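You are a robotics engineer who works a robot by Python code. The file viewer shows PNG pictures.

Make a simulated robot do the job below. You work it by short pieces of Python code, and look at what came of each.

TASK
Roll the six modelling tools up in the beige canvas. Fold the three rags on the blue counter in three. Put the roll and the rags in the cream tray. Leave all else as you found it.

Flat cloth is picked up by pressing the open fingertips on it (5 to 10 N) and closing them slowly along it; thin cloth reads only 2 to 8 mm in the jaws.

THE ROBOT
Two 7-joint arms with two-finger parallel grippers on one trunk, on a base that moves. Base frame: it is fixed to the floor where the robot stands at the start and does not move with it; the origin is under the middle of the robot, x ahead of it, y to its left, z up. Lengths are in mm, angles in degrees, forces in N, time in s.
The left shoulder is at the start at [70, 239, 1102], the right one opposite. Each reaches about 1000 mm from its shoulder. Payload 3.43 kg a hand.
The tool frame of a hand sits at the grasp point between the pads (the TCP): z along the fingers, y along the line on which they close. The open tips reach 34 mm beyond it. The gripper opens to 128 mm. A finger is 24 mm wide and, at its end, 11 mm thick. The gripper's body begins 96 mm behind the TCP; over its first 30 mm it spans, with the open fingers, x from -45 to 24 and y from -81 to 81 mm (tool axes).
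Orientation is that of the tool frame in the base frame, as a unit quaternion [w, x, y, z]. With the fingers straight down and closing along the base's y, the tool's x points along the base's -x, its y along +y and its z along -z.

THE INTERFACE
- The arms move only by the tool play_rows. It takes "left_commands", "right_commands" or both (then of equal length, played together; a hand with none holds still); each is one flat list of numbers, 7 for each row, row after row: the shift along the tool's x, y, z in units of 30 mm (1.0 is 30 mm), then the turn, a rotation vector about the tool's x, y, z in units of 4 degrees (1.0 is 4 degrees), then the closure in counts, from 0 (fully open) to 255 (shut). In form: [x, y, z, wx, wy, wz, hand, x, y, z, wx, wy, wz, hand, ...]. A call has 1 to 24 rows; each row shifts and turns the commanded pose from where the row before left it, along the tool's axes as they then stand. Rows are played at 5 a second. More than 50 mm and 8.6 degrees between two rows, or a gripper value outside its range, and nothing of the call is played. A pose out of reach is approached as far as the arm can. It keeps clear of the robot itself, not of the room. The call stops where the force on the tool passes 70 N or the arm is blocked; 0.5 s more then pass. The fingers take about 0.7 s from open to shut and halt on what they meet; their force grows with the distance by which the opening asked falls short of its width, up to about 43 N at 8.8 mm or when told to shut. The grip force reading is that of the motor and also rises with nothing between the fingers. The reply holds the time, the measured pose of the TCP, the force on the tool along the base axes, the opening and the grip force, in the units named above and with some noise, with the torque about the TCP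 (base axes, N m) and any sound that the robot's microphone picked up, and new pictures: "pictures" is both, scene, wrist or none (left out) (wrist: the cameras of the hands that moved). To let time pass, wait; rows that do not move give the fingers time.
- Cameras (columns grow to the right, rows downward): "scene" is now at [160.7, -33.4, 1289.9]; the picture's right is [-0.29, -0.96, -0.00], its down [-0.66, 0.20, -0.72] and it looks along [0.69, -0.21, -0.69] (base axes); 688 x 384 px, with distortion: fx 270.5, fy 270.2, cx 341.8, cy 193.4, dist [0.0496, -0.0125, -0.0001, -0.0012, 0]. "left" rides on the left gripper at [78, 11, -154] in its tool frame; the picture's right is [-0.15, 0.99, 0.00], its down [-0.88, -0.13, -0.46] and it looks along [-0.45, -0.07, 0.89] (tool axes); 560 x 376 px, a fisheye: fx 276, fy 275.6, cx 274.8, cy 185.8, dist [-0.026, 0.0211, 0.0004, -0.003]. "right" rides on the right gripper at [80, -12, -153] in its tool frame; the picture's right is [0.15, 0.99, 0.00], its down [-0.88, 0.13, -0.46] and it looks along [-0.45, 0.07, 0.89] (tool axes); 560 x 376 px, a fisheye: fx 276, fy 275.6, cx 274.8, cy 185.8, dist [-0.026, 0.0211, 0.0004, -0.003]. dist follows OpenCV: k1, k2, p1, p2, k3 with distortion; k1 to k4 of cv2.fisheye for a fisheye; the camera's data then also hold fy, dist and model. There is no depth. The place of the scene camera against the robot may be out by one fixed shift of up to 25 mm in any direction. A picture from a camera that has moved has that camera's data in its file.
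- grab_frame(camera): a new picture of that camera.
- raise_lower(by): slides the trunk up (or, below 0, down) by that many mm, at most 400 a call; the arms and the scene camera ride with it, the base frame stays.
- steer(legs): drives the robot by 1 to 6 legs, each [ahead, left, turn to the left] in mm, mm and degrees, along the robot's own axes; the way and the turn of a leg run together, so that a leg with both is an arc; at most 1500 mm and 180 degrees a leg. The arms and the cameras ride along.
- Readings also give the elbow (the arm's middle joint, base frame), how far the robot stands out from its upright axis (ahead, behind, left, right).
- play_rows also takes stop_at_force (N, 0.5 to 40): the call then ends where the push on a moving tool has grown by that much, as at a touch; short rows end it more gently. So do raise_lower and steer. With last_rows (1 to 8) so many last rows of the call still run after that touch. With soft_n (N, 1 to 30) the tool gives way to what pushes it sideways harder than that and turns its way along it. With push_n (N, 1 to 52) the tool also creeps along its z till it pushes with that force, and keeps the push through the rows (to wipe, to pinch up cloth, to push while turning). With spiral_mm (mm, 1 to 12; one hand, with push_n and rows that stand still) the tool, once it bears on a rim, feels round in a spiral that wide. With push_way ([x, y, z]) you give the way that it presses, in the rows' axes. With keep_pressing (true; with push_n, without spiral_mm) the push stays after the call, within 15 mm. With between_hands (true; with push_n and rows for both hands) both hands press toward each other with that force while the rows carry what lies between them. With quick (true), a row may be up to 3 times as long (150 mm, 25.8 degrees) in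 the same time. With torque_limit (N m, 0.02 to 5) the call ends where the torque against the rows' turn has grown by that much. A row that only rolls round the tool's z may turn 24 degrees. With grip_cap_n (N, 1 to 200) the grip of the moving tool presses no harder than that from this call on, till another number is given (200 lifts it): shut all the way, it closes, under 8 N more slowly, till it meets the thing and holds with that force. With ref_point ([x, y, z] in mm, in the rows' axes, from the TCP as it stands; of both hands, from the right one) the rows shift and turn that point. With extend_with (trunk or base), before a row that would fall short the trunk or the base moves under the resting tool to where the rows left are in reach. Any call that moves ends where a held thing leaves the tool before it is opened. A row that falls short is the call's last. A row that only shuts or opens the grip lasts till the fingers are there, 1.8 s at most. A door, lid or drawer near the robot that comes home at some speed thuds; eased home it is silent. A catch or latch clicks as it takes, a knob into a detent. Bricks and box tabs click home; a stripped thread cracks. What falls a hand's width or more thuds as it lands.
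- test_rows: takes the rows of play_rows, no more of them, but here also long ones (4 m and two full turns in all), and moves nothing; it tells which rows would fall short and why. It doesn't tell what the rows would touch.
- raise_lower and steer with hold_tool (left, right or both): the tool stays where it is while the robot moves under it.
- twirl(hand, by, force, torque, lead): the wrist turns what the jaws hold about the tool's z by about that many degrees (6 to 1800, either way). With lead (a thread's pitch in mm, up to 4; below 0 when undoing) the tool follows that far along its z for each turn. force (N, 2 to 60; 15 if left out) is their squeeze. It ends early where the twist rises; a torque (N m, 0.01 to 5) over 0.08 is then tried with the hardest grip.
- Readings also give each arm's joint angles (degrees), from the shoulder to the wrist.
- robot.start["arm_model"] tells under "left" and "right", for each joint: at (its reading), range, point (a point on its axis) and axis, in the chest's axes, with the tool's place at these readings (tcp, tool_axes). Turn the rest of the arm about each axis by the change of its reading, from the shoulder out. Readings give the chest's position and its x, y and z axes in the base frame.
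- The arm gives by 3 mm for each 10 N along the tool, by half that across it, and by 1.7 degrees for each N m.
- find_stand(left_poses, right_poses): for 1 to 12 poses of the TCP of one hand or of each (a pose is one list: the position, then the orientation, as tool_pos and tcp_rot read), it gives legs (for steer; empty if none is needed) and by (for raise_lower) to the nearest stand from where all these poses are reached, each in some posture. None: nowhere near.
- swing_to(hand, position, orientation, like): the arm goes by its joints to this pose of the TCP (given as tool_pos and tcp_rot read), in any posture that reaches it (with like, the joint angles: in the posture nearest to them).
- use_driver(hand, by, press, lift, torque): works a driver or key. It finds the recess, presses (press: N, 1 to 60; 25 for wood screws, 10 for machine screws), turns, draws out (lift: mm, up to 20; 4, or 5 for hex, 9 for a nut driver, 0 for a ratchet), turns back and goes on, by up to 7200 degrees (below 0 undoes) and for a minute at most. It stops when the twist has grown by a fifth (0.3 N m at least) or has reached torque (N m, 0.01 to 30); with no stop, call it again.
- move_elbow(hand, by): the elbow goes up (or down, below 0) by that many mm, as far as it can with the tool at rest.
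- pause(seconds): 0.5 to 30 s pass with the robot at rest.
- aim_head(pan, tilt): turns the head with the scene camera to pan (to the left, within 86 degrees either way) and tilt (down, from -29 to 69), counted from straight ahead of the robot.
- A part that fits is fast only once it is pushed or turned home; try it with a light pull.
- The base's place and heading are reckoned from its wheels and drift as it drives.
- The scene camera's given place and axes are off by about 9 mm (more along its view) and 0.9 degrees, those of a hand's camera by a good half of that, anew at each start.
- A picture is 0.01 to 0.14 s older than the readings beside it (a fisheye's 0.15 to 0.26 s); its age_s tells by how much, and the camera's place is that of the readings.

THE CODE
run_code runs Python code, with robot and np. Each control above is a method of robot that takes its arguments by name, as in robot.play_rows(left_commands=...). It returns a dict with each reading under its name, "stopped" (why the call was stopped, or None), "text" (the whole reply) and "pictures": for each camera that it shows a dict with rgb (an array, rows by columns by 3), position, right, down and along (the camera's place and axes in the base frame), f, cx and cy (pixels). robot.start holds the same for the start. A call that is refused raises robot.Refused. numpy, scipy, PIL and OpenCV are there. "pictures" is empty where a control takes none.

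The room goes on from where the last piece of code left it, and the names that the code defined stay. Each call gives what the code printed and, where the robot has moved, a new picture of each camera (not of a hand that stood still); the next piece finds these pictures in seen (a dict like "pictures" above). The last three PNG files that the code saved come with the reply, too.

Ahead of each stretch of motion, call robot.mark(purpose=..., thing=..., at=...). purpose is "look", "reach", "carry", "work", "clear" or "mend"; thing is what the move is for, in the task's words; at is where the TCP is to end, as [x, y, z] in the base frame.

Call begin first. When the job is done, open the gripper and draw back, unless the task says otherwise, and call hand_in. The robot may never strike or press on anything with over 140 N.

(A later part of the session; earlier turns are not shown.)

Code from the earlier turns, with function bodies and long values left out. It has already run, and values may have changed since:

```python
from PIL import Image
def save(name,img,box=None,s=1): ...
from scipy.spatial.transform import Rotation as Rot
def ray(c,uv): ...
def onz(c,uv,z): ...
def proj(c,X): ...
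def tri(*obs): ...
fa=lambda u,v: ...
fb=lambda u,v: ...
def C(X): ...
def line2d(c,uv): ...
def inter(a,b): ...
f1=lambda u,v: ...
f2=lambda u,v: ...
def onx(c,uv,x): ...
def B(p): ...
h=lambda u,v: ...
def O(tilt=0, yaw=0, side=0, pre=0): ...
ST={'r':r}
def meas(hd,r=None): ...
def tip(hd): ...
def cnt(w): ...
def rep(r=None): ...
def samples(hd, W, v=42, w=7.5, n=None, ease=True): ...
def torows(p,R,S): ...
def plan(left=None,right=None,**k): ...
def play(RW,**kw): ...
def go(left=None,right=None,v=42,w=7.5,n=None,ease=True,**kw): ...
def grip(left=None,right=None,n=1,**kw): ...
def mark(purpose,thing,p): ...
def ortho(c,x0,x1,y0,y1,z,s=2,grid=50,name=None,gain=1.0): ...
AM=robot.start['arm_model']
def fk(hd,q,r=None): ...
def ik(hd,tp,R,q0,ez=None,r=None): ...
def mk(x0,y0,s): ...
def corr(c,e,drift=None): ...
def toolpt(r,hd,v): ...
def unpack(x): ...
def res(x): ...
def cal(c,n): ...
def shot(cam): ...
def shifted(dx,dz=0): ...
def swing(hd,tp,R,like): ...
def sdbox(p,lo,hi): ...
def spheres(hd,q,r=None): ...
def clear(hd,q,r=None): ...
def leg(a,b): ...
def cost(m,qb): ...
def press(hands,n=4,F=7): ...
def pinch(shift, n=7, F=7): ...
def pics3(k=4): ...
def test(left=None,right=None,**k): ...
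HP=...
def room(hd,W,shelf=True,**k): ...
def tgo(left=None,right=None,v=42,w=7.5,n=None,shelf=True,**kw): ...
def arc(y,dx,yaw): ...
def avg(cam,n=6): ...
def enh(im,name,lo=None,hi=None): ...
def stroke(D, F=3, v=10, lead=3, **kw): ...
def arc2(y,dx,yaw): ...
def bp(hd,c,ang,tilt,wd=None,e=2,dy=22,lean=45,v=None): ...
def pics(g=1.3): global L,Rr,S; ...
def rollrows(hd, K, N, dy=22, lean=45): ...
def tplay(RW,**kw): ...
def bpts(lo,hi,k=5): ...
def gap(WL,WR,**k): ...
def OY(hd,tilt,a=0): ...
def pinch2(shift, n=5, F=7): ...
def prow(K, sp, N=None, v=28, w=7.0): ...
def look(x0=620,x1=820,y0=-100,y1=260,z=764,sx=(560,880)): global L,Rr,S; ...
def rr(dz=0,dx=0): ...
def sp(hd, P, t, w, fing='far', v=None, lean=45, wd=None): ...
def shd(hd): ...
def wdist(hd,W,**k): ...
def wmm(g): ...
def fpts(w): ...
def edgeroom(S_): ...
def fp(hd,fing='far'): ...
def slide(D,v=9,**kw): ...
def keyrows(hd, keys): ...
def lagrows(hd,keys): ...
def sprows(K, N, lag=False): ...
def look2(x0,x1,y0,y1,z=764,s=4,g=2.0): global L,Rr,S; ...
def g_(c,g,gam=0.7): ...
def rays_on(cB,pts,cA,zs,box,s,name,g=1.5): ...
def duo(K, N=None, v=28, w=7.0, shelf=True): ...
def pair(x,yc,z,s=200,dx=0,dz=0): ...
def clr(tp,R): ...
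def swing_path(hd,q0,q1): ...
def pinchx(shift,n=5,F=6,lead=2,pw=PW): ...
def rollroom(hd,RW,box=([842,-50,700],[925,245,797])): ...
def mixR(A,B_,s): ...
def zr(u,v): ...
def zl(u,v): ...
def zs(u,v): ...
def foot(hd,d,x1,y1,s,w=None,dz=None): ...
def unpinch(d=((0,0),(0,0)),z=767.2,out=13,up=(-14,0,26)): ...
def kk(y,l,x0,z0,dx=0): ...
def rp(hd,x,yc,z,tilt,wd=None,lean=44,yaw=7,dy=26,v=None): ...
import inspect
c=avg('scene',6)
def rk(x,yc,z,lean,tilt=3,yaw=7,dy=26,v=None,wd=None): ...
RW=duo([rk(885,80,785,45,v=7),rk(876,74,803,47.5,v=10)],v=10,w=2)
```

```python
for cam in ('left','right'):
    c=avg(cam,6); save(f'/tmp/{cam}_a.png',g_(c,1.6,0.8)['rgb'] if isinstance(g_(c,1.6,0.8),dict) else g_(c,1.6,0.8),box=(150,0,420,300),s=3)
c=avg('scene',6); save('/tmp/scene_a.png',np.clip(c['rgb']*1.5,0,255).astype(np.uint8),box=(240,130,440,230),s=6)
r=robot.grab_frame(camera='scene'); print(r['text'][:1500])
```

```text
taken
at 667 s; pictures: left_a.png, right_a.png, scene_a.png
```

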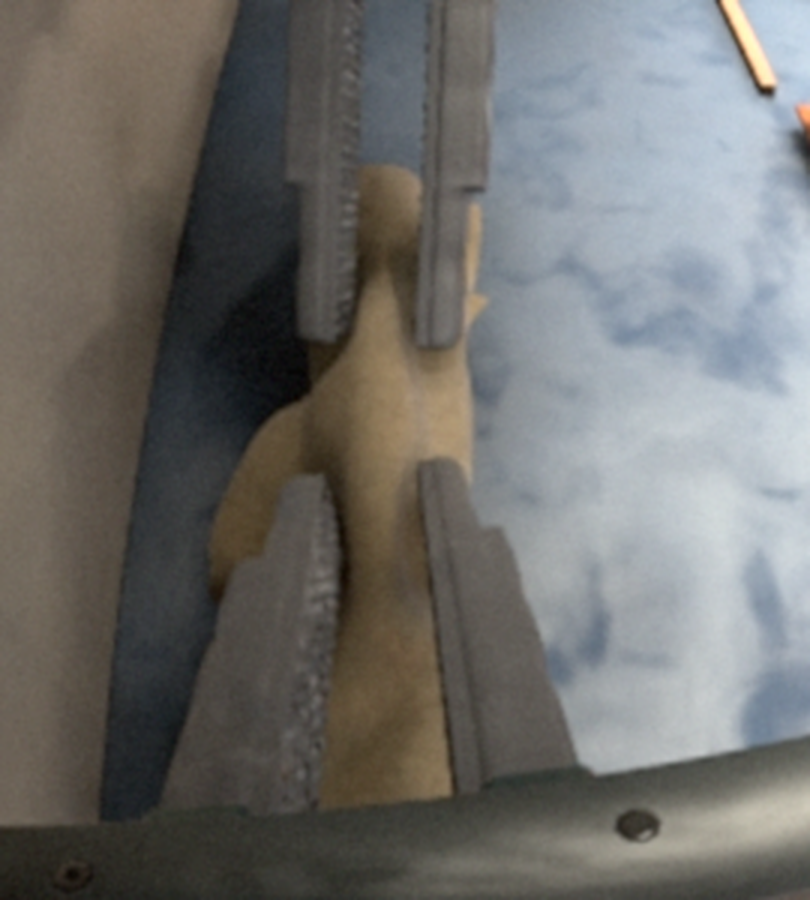

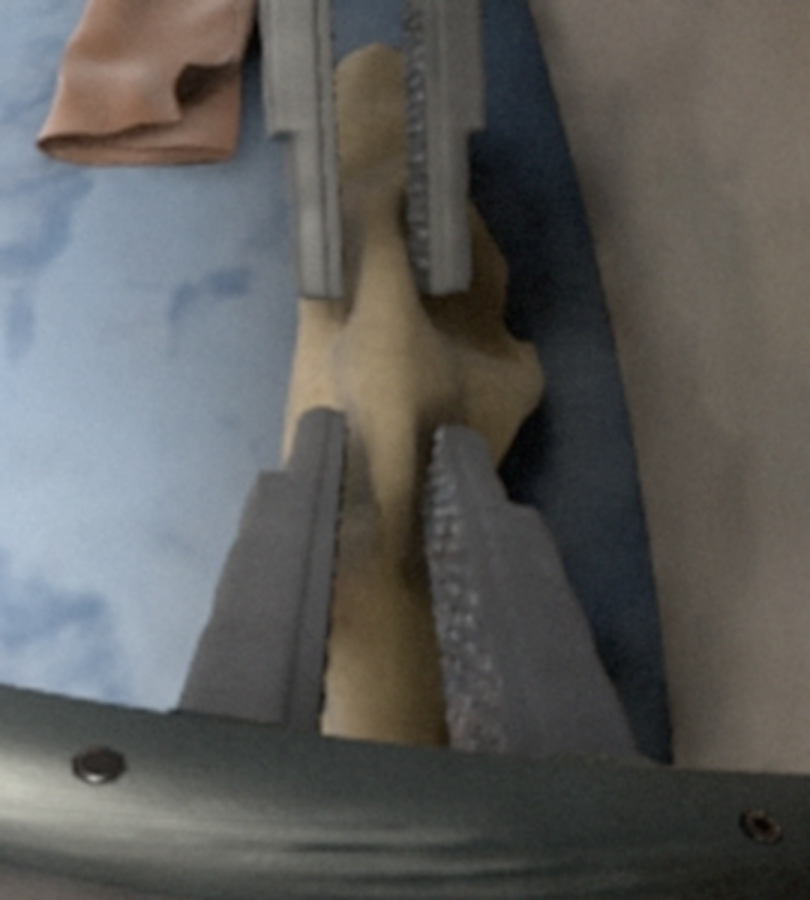

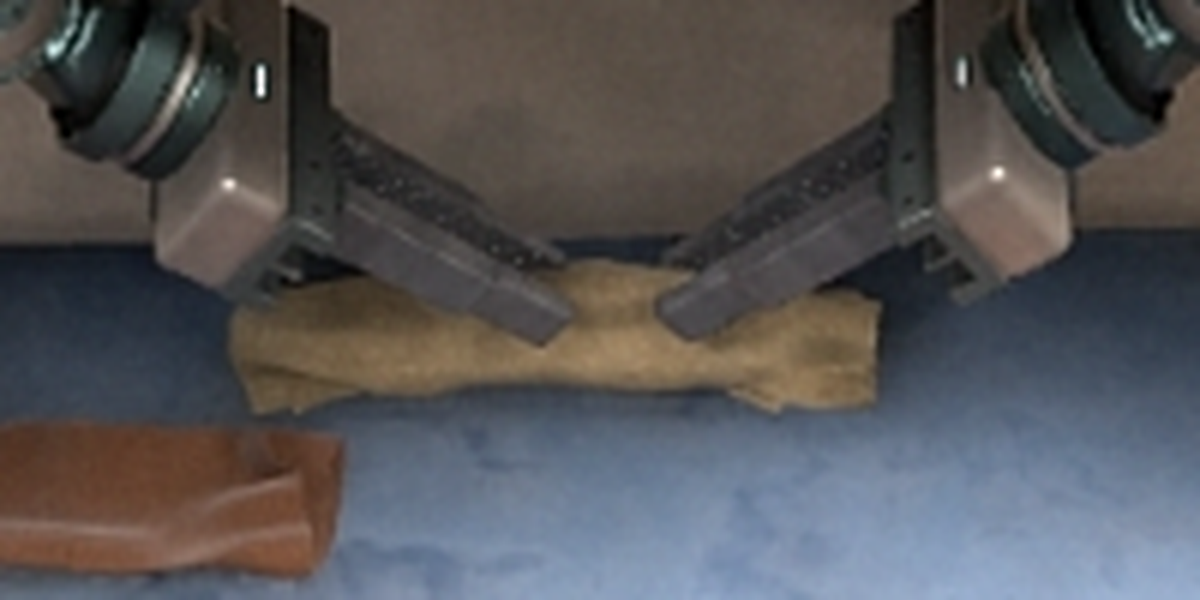

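```python
ims=[]
for cam in ('left','right'):
    c=avg(cam,6); ims.append(ortho(c,820,970,-70,270,768,s=3,grid=25,gain=2.0))
W_=Image.new('RGB',(ims[0].width,ims[0].height*2)); W_.paste(ims[0],(0,0)); W_.paste(ims[1],(0,ims[0].height)); W_.save('/tmp/o.png')
```

```text
at 667 s; pictures: o.png
```

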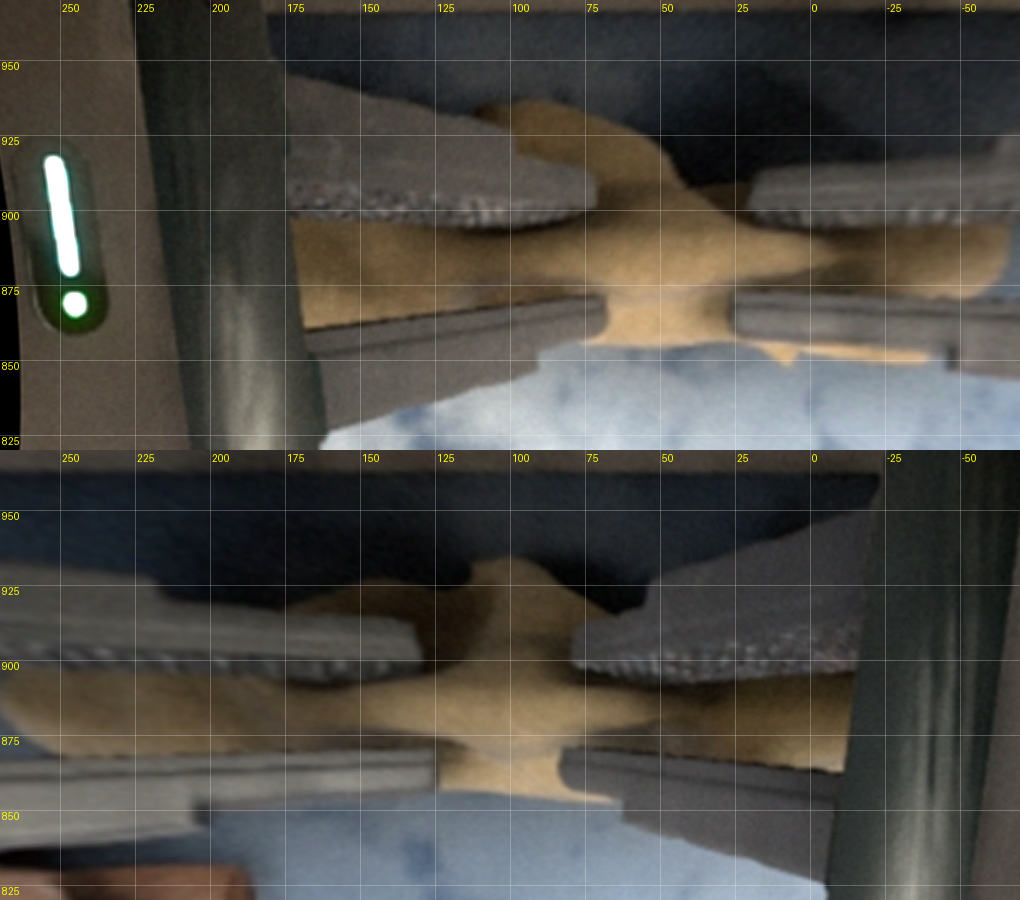

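```python
mark('mend','the canvas roll',[883,80,773])
RW=duo([rk(879,76,795,46,v=7,wd=40),rk(882,79,788,45,v=6,wd=78),rk(883,80,778,44,v=7,wd=80)],v=7,w=2)
r=tplay(RW,grip_cap_n=200); rep()
ims=[]
for cam in ('left','right'):
    c=avg(cam,6); ims.append(ortho(c,820,970,-70,270,768,s=3,grid=25,gain=2.0))
W_=Image.new('RGB',(ims[0].width,ims[0].height*2)); W_.paste(ims[0],(0,0)); W_.paste(ims[1],(0,ims[0].height)); W_.save('/tmp/o.png')
c=avg('scene',6); save('/tmp/scene_a.png',np.clip(c['rgb']*1.5,0,255).astype(np.uint8),box=(240,130,440,230),s=6)
```

```text
left shelf 7 edge (np.float64(6.7), 68) wrist dist 609
right shelf 7 edge (np.float64(6.7), 68) wrist dist 610
5 rows; gap 127 spacing 52 52
t 669.2 stopped: None
  left tip [883.3 105.3 777.9] z [ 0.12 -0.68 -0.72] y [-0.99 -0.12 -0.05] F [-0.6  1.6  1. ] open 81.1 gf 0.1 elb [595. 513. 933.] q [67, 32, -65, 84, -86, 63, -42]
  right tip [882.7  54.5 777.7] z [ 0.12  0.68 -0.72] y [ 0.99 -0.11  0.05] F [0.5 2.1 1.3] open 81.1 gf 0.1 elb [ 604. -365.  957.] q [71, 32, -73, 84, -82, 58, -42]
  >> ["left joints allow a turn about the tool's z of: [130.0, -210.0]", "right joints allow a turn about the tool's z of: [270.0, -130.0]"]
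at 669 s; pictures: scene, right, left, o.png, scene_a.png
```

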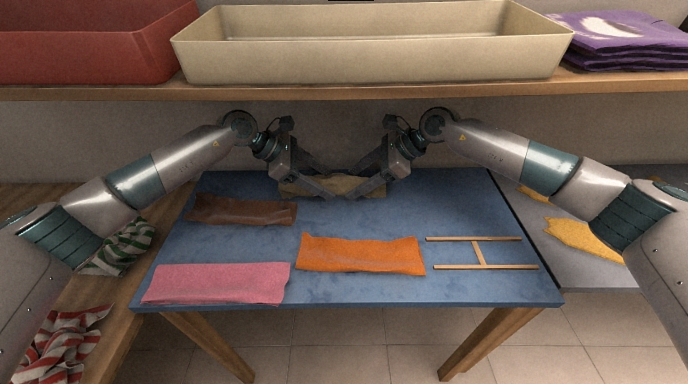

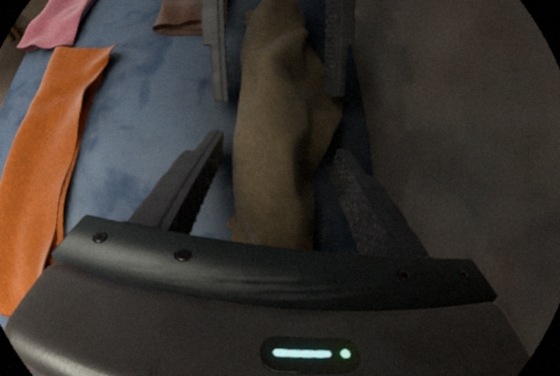

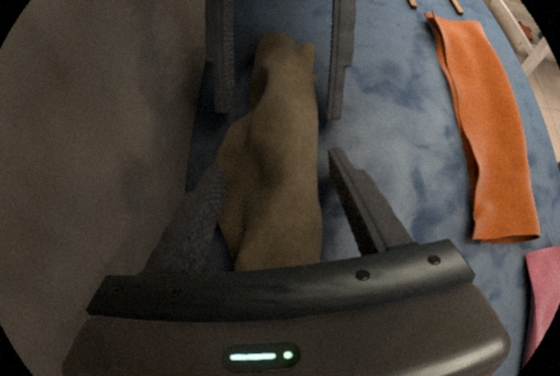

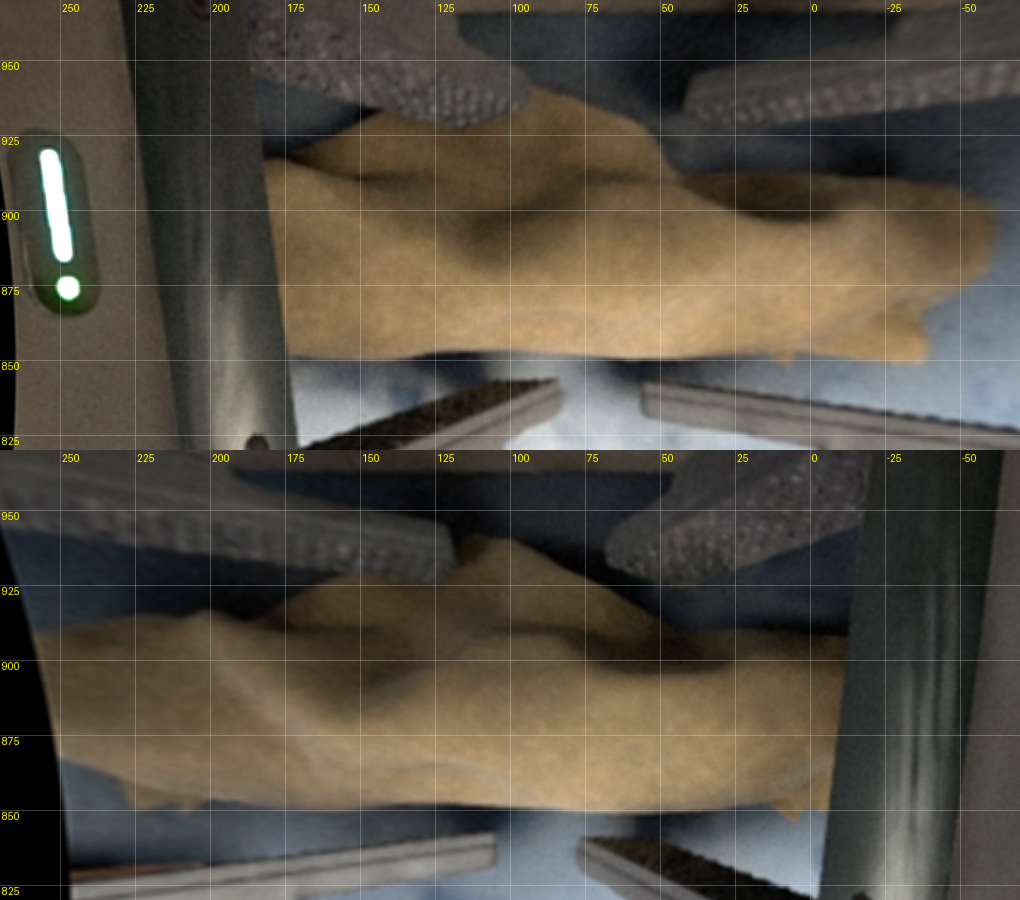

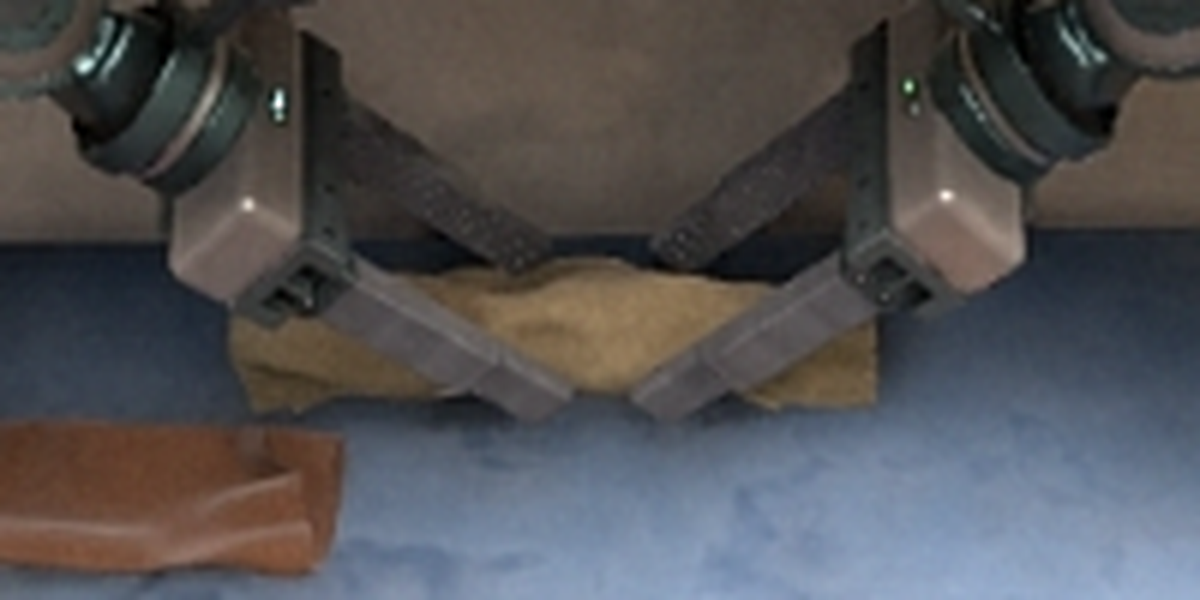

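```python
mark('reach','the canvas roll',[882,80,772])
RW={}
for hd in ('left','right'):
    p,R=meas(hd); t0=p+R.apply([0,0,34]); t1=np.array([882,t0[1],771.6])
    n=11
    rw=np.zeros((n,7)); d=R.inv().apply(t1-t0)/30
    rw[0,:3]=d*.4; rw[1,:3]=d*.4; rw[2,:3]=d*.2
    rw[:,6]=[cnt(80),cnt(76),cnt(68),cnt(60),cnt(52),cnt(44),cnt(36),cnt(28),255,255,255]
    RW[hd]=rw
r=play(RW,grip_cap_n=14); rep()
for cam in ('left','right'):
    c=avg(cam,6); save(f'/tmp/{cam}_a.png',g_(c,1.6,0.8)['rgb'] if isinstance(g_(c,1.6,0.8),dict) else g_(c,1.6,0.8),box=(150,0,420,300),s=3)
c=avg('scene',6); save('/tmp/scene_a.png',np.clip(c['rgb']*1.5,0,255).astype(np.uint8),box=(240,130,440,230),s=6)
```

```text
t 675.3 stopped: None
  left tip [882.9 105.7 772.9] z [ 0.12 -0.68 -0.72] y [-0.99 -0.11 -0.05] F [1.2 2.1 3.1] open 25.7 gf 13.0 elb [594. 512. 931.] q [66, 31, -65, 84, -86, 63, -43]
  right tip [881.4  54.4 771.8] z [ 0.11  0.68 -0.72] y [ 0.99 -0.11  0.05] F [-0.9  1.8  2. ] open 23.0 gf 11.6 elb [ 603. -364.  954.] q [71, 32, -73, 84, -82, 58, -42]
  >> ["left joints allow a turn about the tool's z of: [130.0, -270.0]", "right joints allow a turn about the tool's z of: [270.0, -130.0]"]
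at 678 s; pictures: scene, right, left, left_a.png, right_a.png, scene_a.png
```

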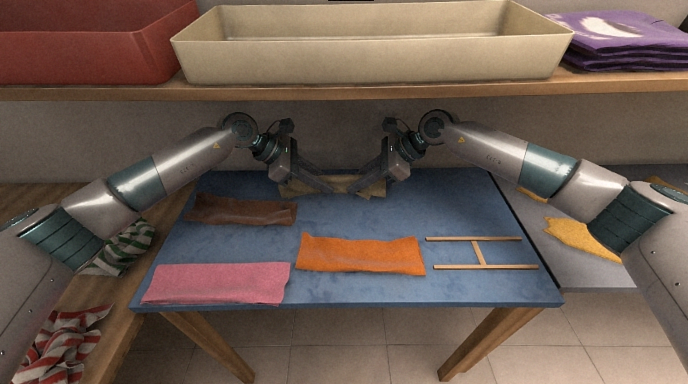

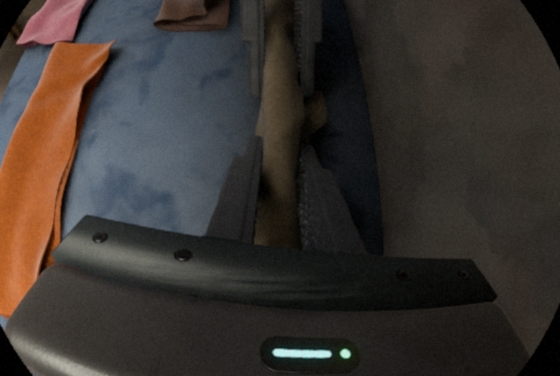

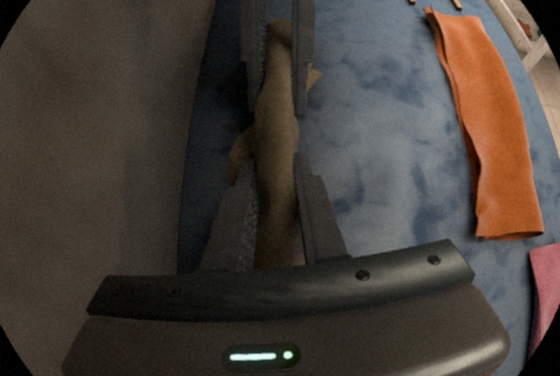

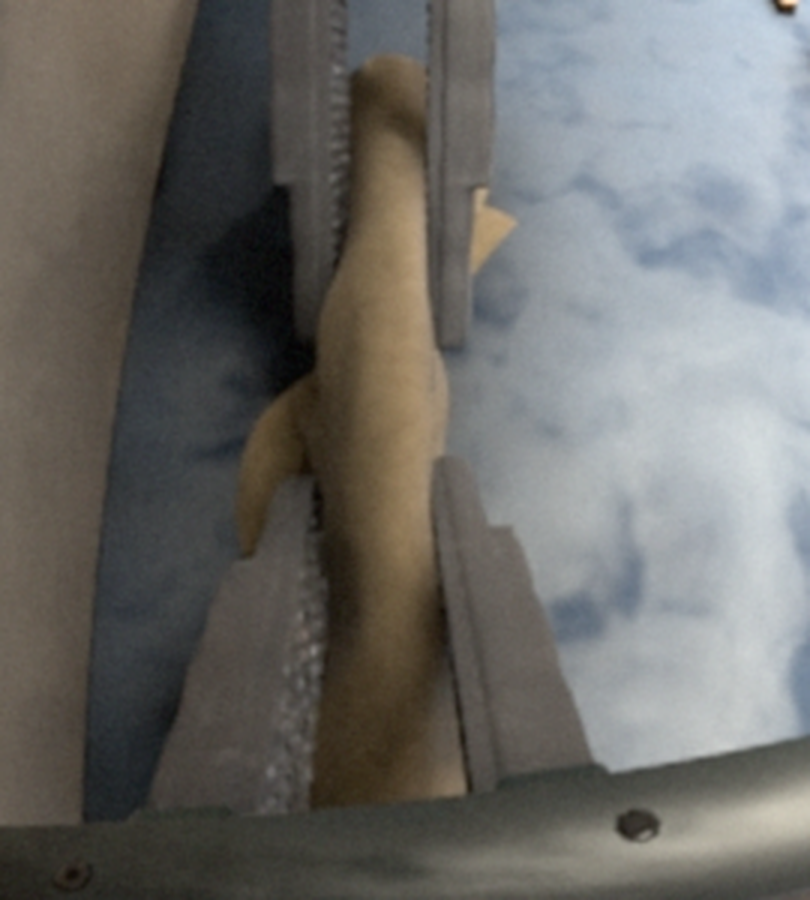

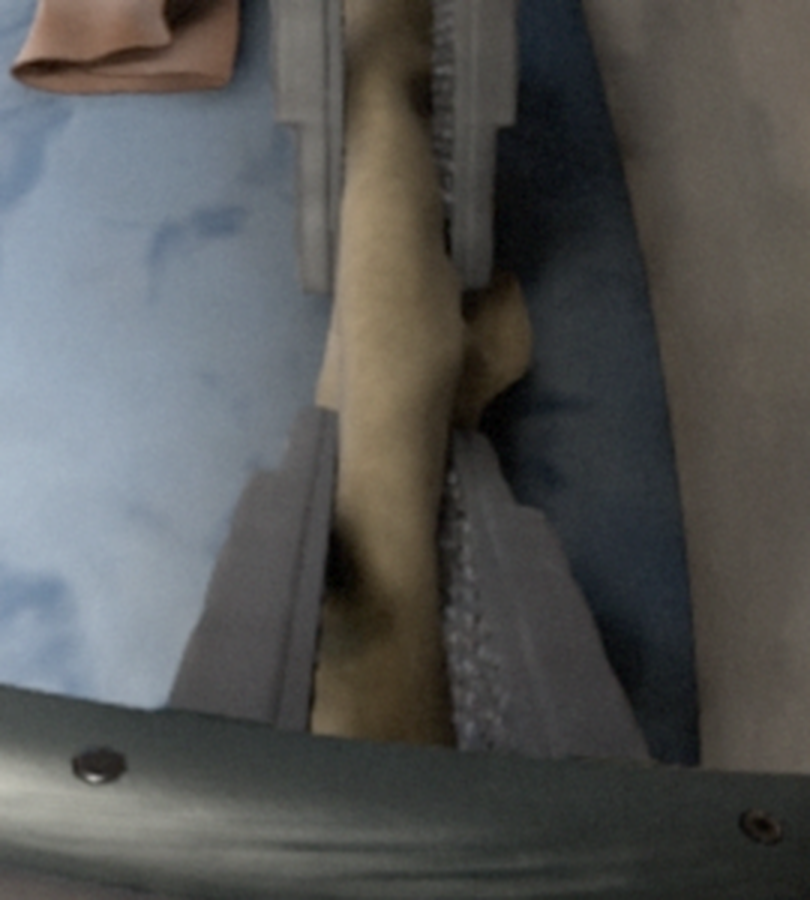

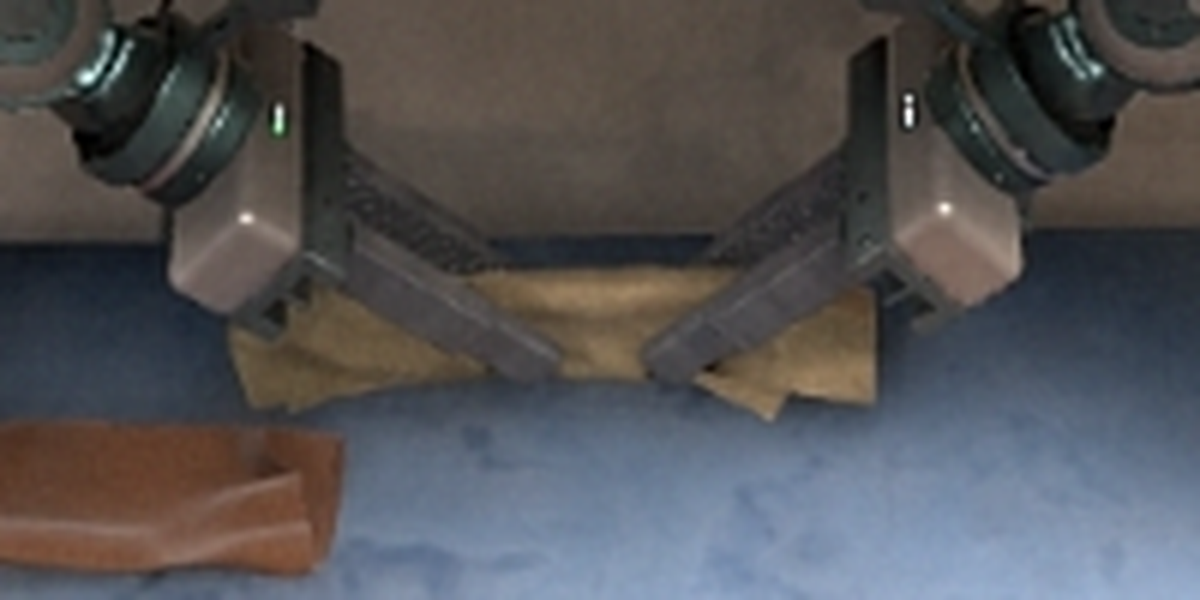

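```python
mark('carry','the canvas roll',[881,80,793])
RW=duo([rk(882,80,779,44,v=3),rk(881,80,793,44,v=6)],v=4,w=2)
r=tplay(RW,grip_cap_n=14); rep()
for cam in ('left','right'):
    c=avg(cam,6); save(f'/tmp/{cam}_a.png',g_(c,1.6,0.8)['rgb'] if isinstance(g_(c,1.6,0.8),dict) else g_(c,1.6,0.8),box=(150,0,420,300),s=3)
c=avg('scene',6); save('/tmp/scene_a.png',np.clip(c['rgb']*1.5,0,255).astype(np.uint8),box=(240,130,440,230),s=6)
```

```text
left shelf 3 edge (np.float64(4.4), 64) wrist dist 614
right shelf 3 edge (np.float64(3.7), 63) wrist dist 614
6 rows; gap 126 spacing 52 52
t 679.3 stopped: None
  left tip [881.  105.7 791.5] z [ 0.13 -0.69 -0.72] y [-0.99 -0.13 -0.06] F [3.4 0.6 1.6] open 25.7 gf 12.1 elb [595. 517. 938.] q [68, 32, -65, 86, -86, 63, -40]
  right tip [880.6  54.2 791.1] z [ 0.12  0.69 -0.71] y [ 0.99 -0.12  0.05] F [-2.3  3.7 -1.7] open 23.0 gf 10.9 elb [ 603. -368.  962.] q [72, 32, -73, 86, -82, 58, -40]
  >> ["left joints allow a turn about the tool's z of: [130.0, -210.0]", "right joints allow a turn about the tool's z of: [270.0, -130.0]"]
at 682 s; pictures: scene, right, left, left_a.png, right_a.png, scene_a.png
```

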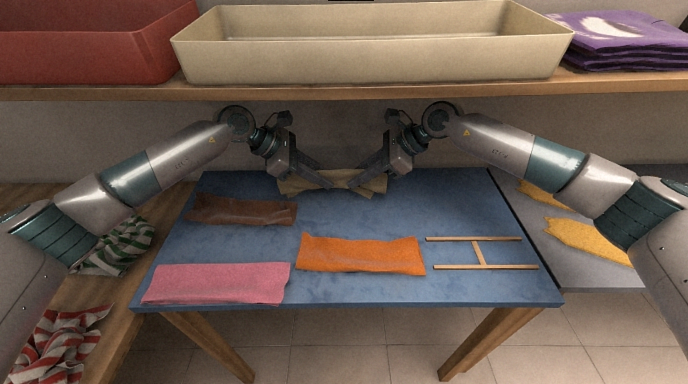

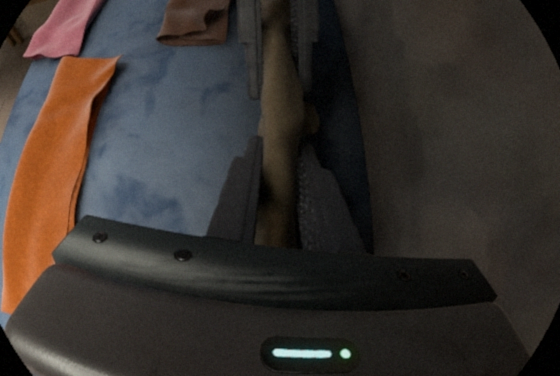

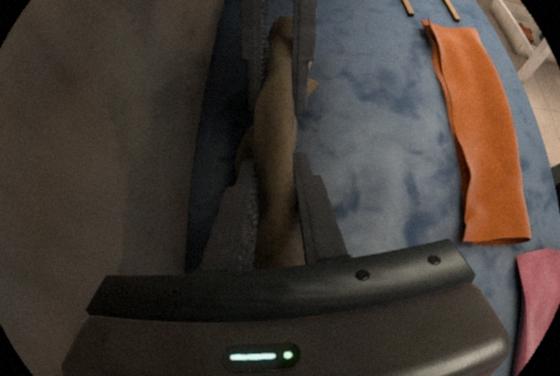

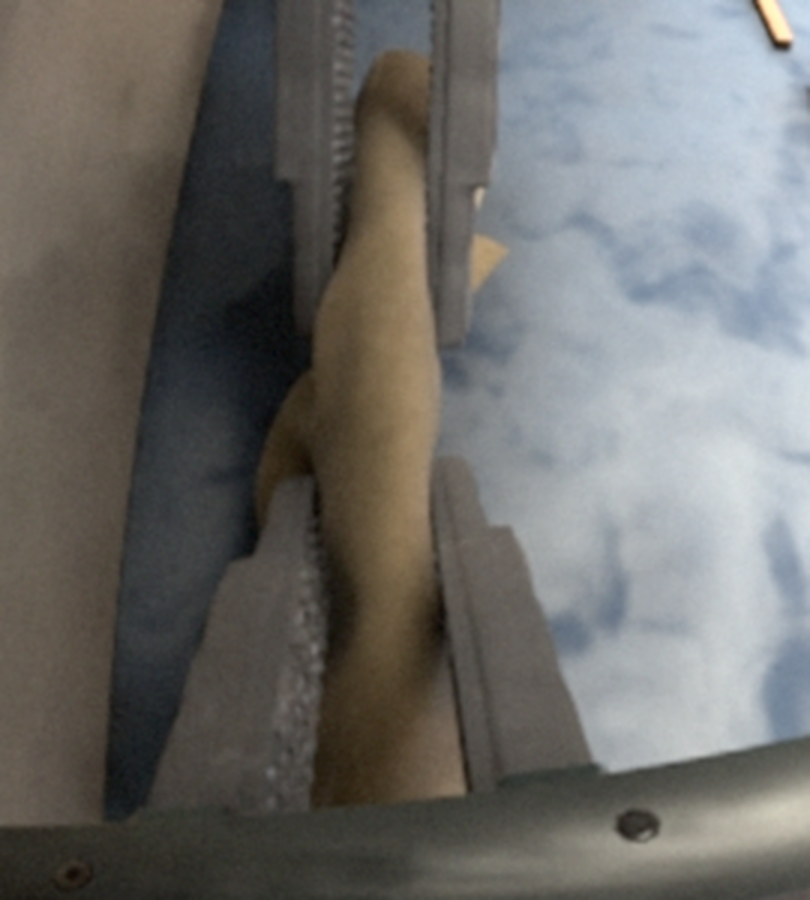

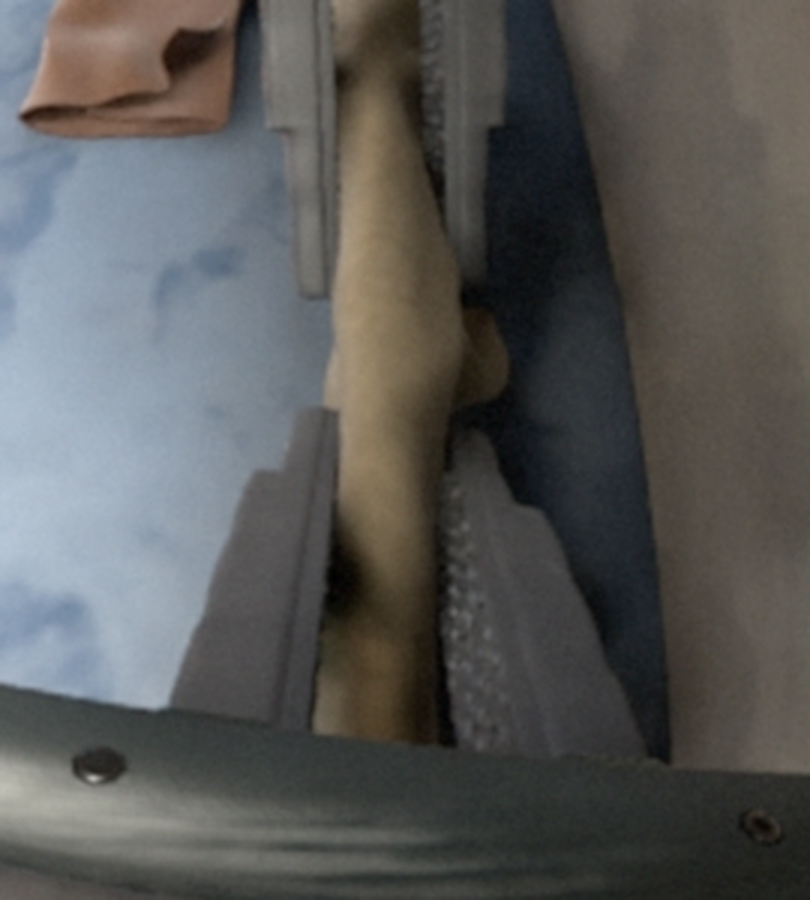

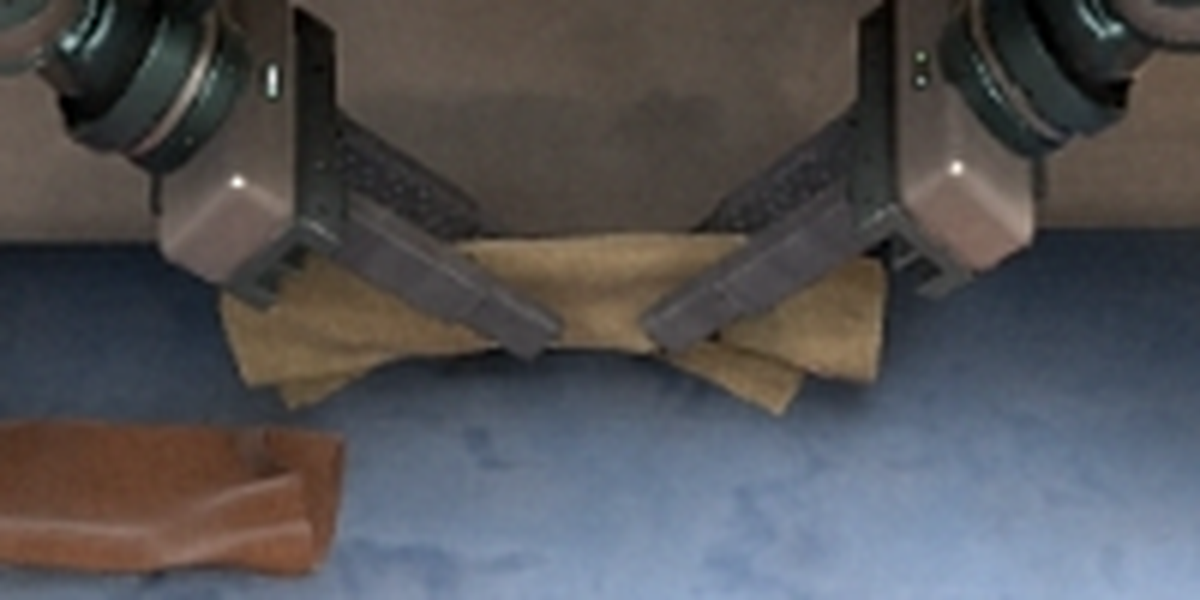

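```python
def rigid(K,**k):
    # K: (centre, tilt added since now, speed[, yaw[, opening]])
    T_={};R_={}
    for hd in ('left','right'):
        p,R=meas(hd); T_[hd]=p+R.apply([0,0,34]); R_[hd]=R
    c0=(T_['left']+T_['right'])/2; KK=[]
    for kk in K:
        Q=Rot.from_euler('z',kk[3] if len(kk)>3 else 0,degrees=True)*Rot.from_euler('y',-kk[1],degrees=True); c=np.array(kk[0],float)
        KK.append((c+Q.apply(T_['left']-c0),c+Q.apply(T_['right']-c0),(Q*R_['left'],Q*R_['right']),kk[2],kk[4] if len(kk)>4 else None))
    for kk in KK: print(kk[0].round(),clr(kk[0],kk[2][0]),clr(kk[1],kk[2][1]),'max x',round(max((kk[i]-kk[2][i].apply([0,0,34])+kk[2][i].apply(HP))[:,0].max() for i in (0,1))))
    return duo(KK,**k)
K=[((860,50,796),4,16),((815,28,802),10,22),((770,22,822),11,24),((715,22,860),7,26),((668,24,900),0,24)]
RW=rigid(K,v=24,w=3)
t=robot.test_rows(**{hd+'_commands':[float(x) for x in rw[:24].ravel()] for hd,rw in RW.items()}); print(t['text'][:400])
for hd in ('left','right'):
    p,R=meas(hd); q0=np.array(ST['r'][hd+'_joint angles'])
    for c in ((770,22,822),(668,24,900)):
        print(hd,ik(hd,np.array(c)+[0,26 if hd=='left' else -26,0],R,q0))
print(AM['left']['range'])
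```

```text
[860.  76. 796.] (3, 39) (4, 39) max x 917
[815.  54. 802.] (6, 34) (6, 35) max x 865
[770.  48. 822.] (17, 33) (16, 32) max x 818
[715.  48. 860.] (40, 42) (38, 42) max x 768
[668.  50. 900.] (63, 43) (61, 42) max x 733
left shelf 3 edge (np.float64(23.0), 80) wrist dist 401
right shelf 4 edge (np.float64(22.7), 80) wrist dist 395
13 rows; gap 128 spacing 51 51
every row is in reach
left (array([ 67.,  34., -66., 109., -97.,  62., -16.]), np.float64(0.0), array([588., 527., 933.]), array([ 735.,  233., 1015.]))
left (array([ 71.,  36., -62., 128., -98.,  68.,   4.]), np.float64(0.0), array([588., 546., 966.]), array([ 633.,  235., 1093.]))
right (array([ 71.,  48., -72., 110., -84.,  56., -29.]), np.float64(0.0), array([ 537., -460.,  977.]), array([ 737., -190., 1015.]))
right (array([ 76.,  54., -68., 129., -85.,  59., -11.]), np.float64(0.0), array([ 511., -493., 1017.]), array([ 635., -188., 1093.]))
[[-66.0, 170.0], [-23.0, 147.0], [-147.0, 147.0], [2.0, 144.0], [-164.0, 164.0], [-115.0, 115.0], [-172.0, 172.0]]
at 684 s; pictures: scene
```

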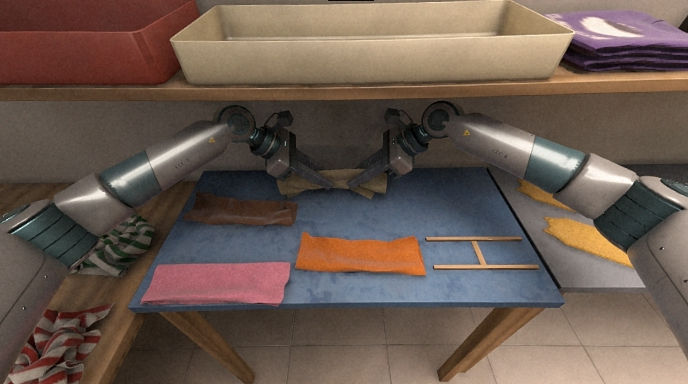

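```python
RW=rigid(K,N=18,v=24,w=3)
mark('carry','the canvas roll',[668,24,900])
r=tplay(RW,grip_cap_n=14); rep()
c=avg('scene',4); save('/tmp/scene_a.png',np.clip(c['rgb']*1.3,0,255).astype(np.uint8),box=(220,110,520,290),s=4)
```

```text
[860.  76. 796.] (3, 39) (4, 39) max x 917
[815.  54. 802.] (6, 34) (6, 35) max x 865
[770.  48. 822.] (17, 33) (16, 32) max x 818
[715.  48. 860.] (40, 42) (38, 42) max x 768
[668.  50. 900.] (63, 43) (61, 42) max x 733
left shelf 3 edge (np.float64(22.7), 80) wrist dist 401
right shelf 4 edge (np.float64(22.4), 80) wrist dist 395
18 rows; gap 128 spacing 51 51
t 688.9 stopped: None
  left tip [666.6  49.9 900.4] z [ 0.12 -0.68 -0.72] y [-0.99 -0.12 -0.06] F [-0.9  6.6 -1.8] open 17.2 gf 11.1 elb [587. 549. 978.] q [73, 37, -64, 129, -98, 67, 4]
  right tip [667.6  -1.9 901.6] z [ 0.13  0.69 -0.71] y [ 0.99 -0.13  0.05] F [ 2.5 -2.8  1.8] open 17.9 gf 10.9 elb [ 512. -495. 1018.] q [76, 54, -68, 130, -86, 59, -10]
  >> ["left joints allow a turn about the tool's z of: [170.0, -170.0]", "right joints allow a turn about the tool's z of: [180.0, -160.0]"]
at 689 s; pictures: scene, right, left, scene_a.png
```

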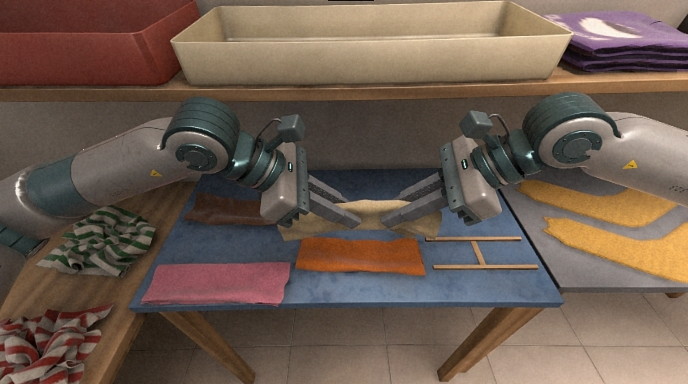

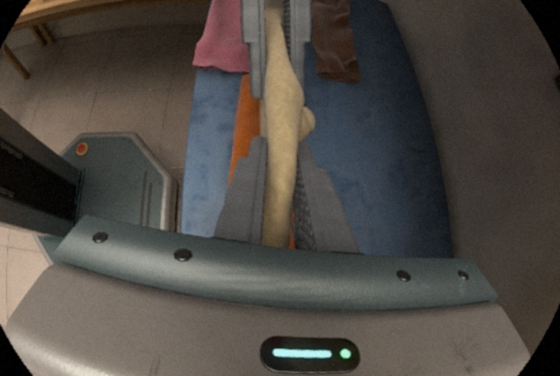

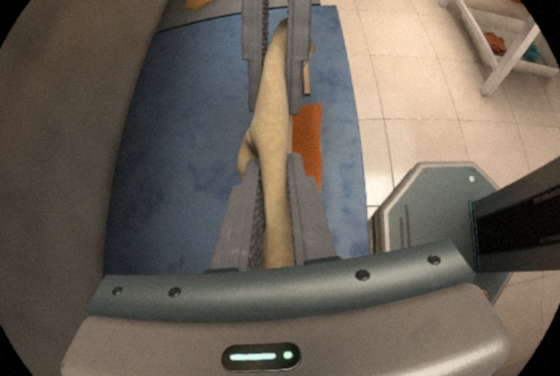

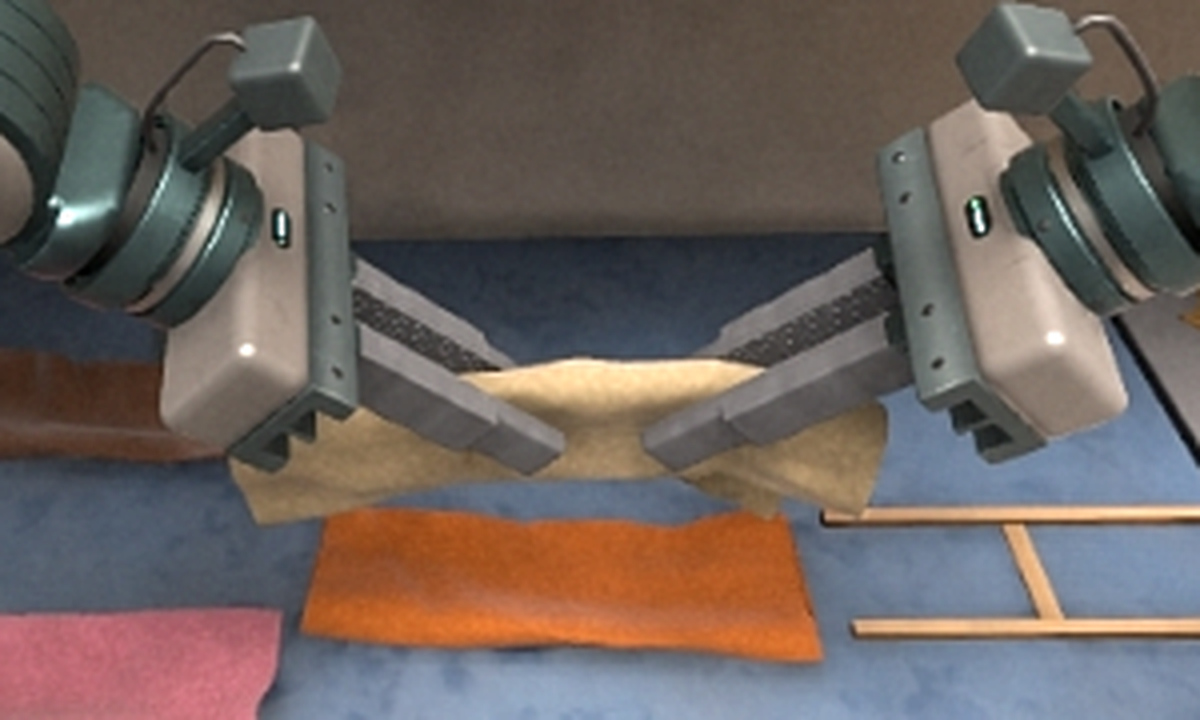

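```python
mark('carry','the canvas roll',[667,24,1225])
r=robot.raise_lower(by=325); ST['r']=r; rep()
c=avg('scene',6); save('/tmp/scene_a.png',c['rgb'],s=2); print(C(c['position']))
```

```text
t 694.2 stopped: None
  left tip [ 666.    49.6 1225.1] z [ 0.12 -0.68 -0.72] y [-0.99 -0.12 -0.06] F [-1.8  6.9 -1.2] open 17.2 gf 11.4 elb [ 587.  550. 1307.] q [73, 38, -64, 129, -98, 66, 4]
  right tip [ 666.9   -1.7 1226.4] z [ 0.13  0.69 -0.72] y [ 0.99 -0.13  0.06] F [ 1.9 -3.   0.9] open 17.9 gf 11.0 elb [ 512. -495. 1345.] q [77, 54, -69, 130, -86, 59, -10]
[ 356.7   71.9 1603.5]
at 694 s; pictures: scene, right, left, scene_a.png
```

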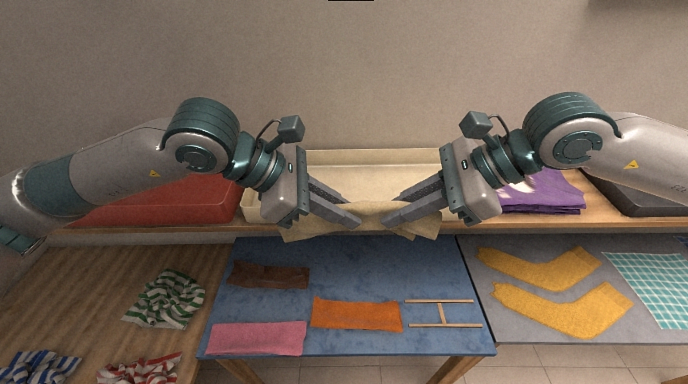

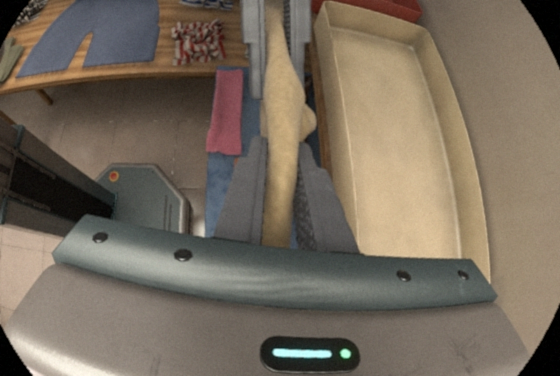

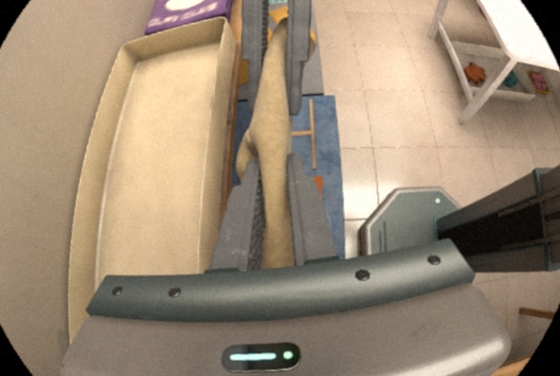

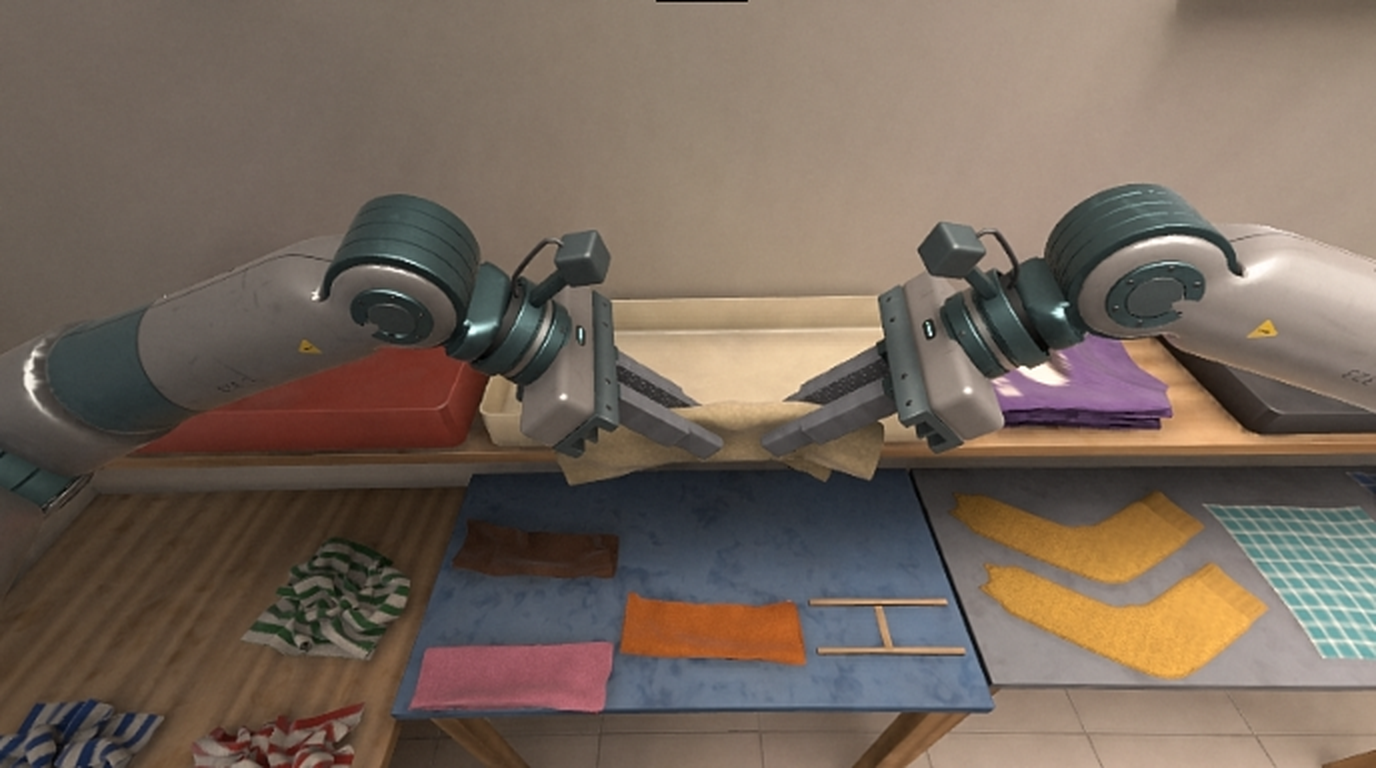

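```python
CS={cam:avg(cam,6) for cam in ('scene','left','right')}
for z,nm in ((1155,'rim'),(1097,'floor')):
    ims=[ortho(CS[cam],730,1030,-300,370,z,s=1.6,grid=50,gain=1.0) for cam in ('scene','left','right')]
    W_=Image.new('RGB',(ims[0].width,ims[0].height*3))
    for i,im in enumerate(ims): W_.paste(im,(0,i*im.height))
    W_.save(f'/tmp/{nm}.png')
for cam in CS: print(cam,C(CS[cam]['position']))
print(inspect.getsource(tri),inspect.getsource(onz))
```

```text
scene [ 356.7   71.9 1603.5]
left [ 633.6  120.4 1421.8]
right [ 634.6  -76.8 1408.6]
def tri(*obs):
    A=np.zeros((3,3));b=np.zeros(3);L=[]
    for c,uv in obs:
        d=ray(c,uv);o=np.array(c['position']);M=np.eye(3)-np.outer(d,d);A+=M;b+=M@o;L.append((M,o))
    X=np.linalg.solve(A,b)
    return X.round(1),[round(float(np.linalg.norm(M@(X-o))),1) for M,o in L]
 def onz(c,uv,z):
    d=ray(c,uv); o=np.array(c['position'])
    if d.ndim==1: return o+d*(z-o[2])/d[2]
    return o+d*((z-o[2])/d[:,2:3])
at 694 s; pictures: rim.png, floor.png
```

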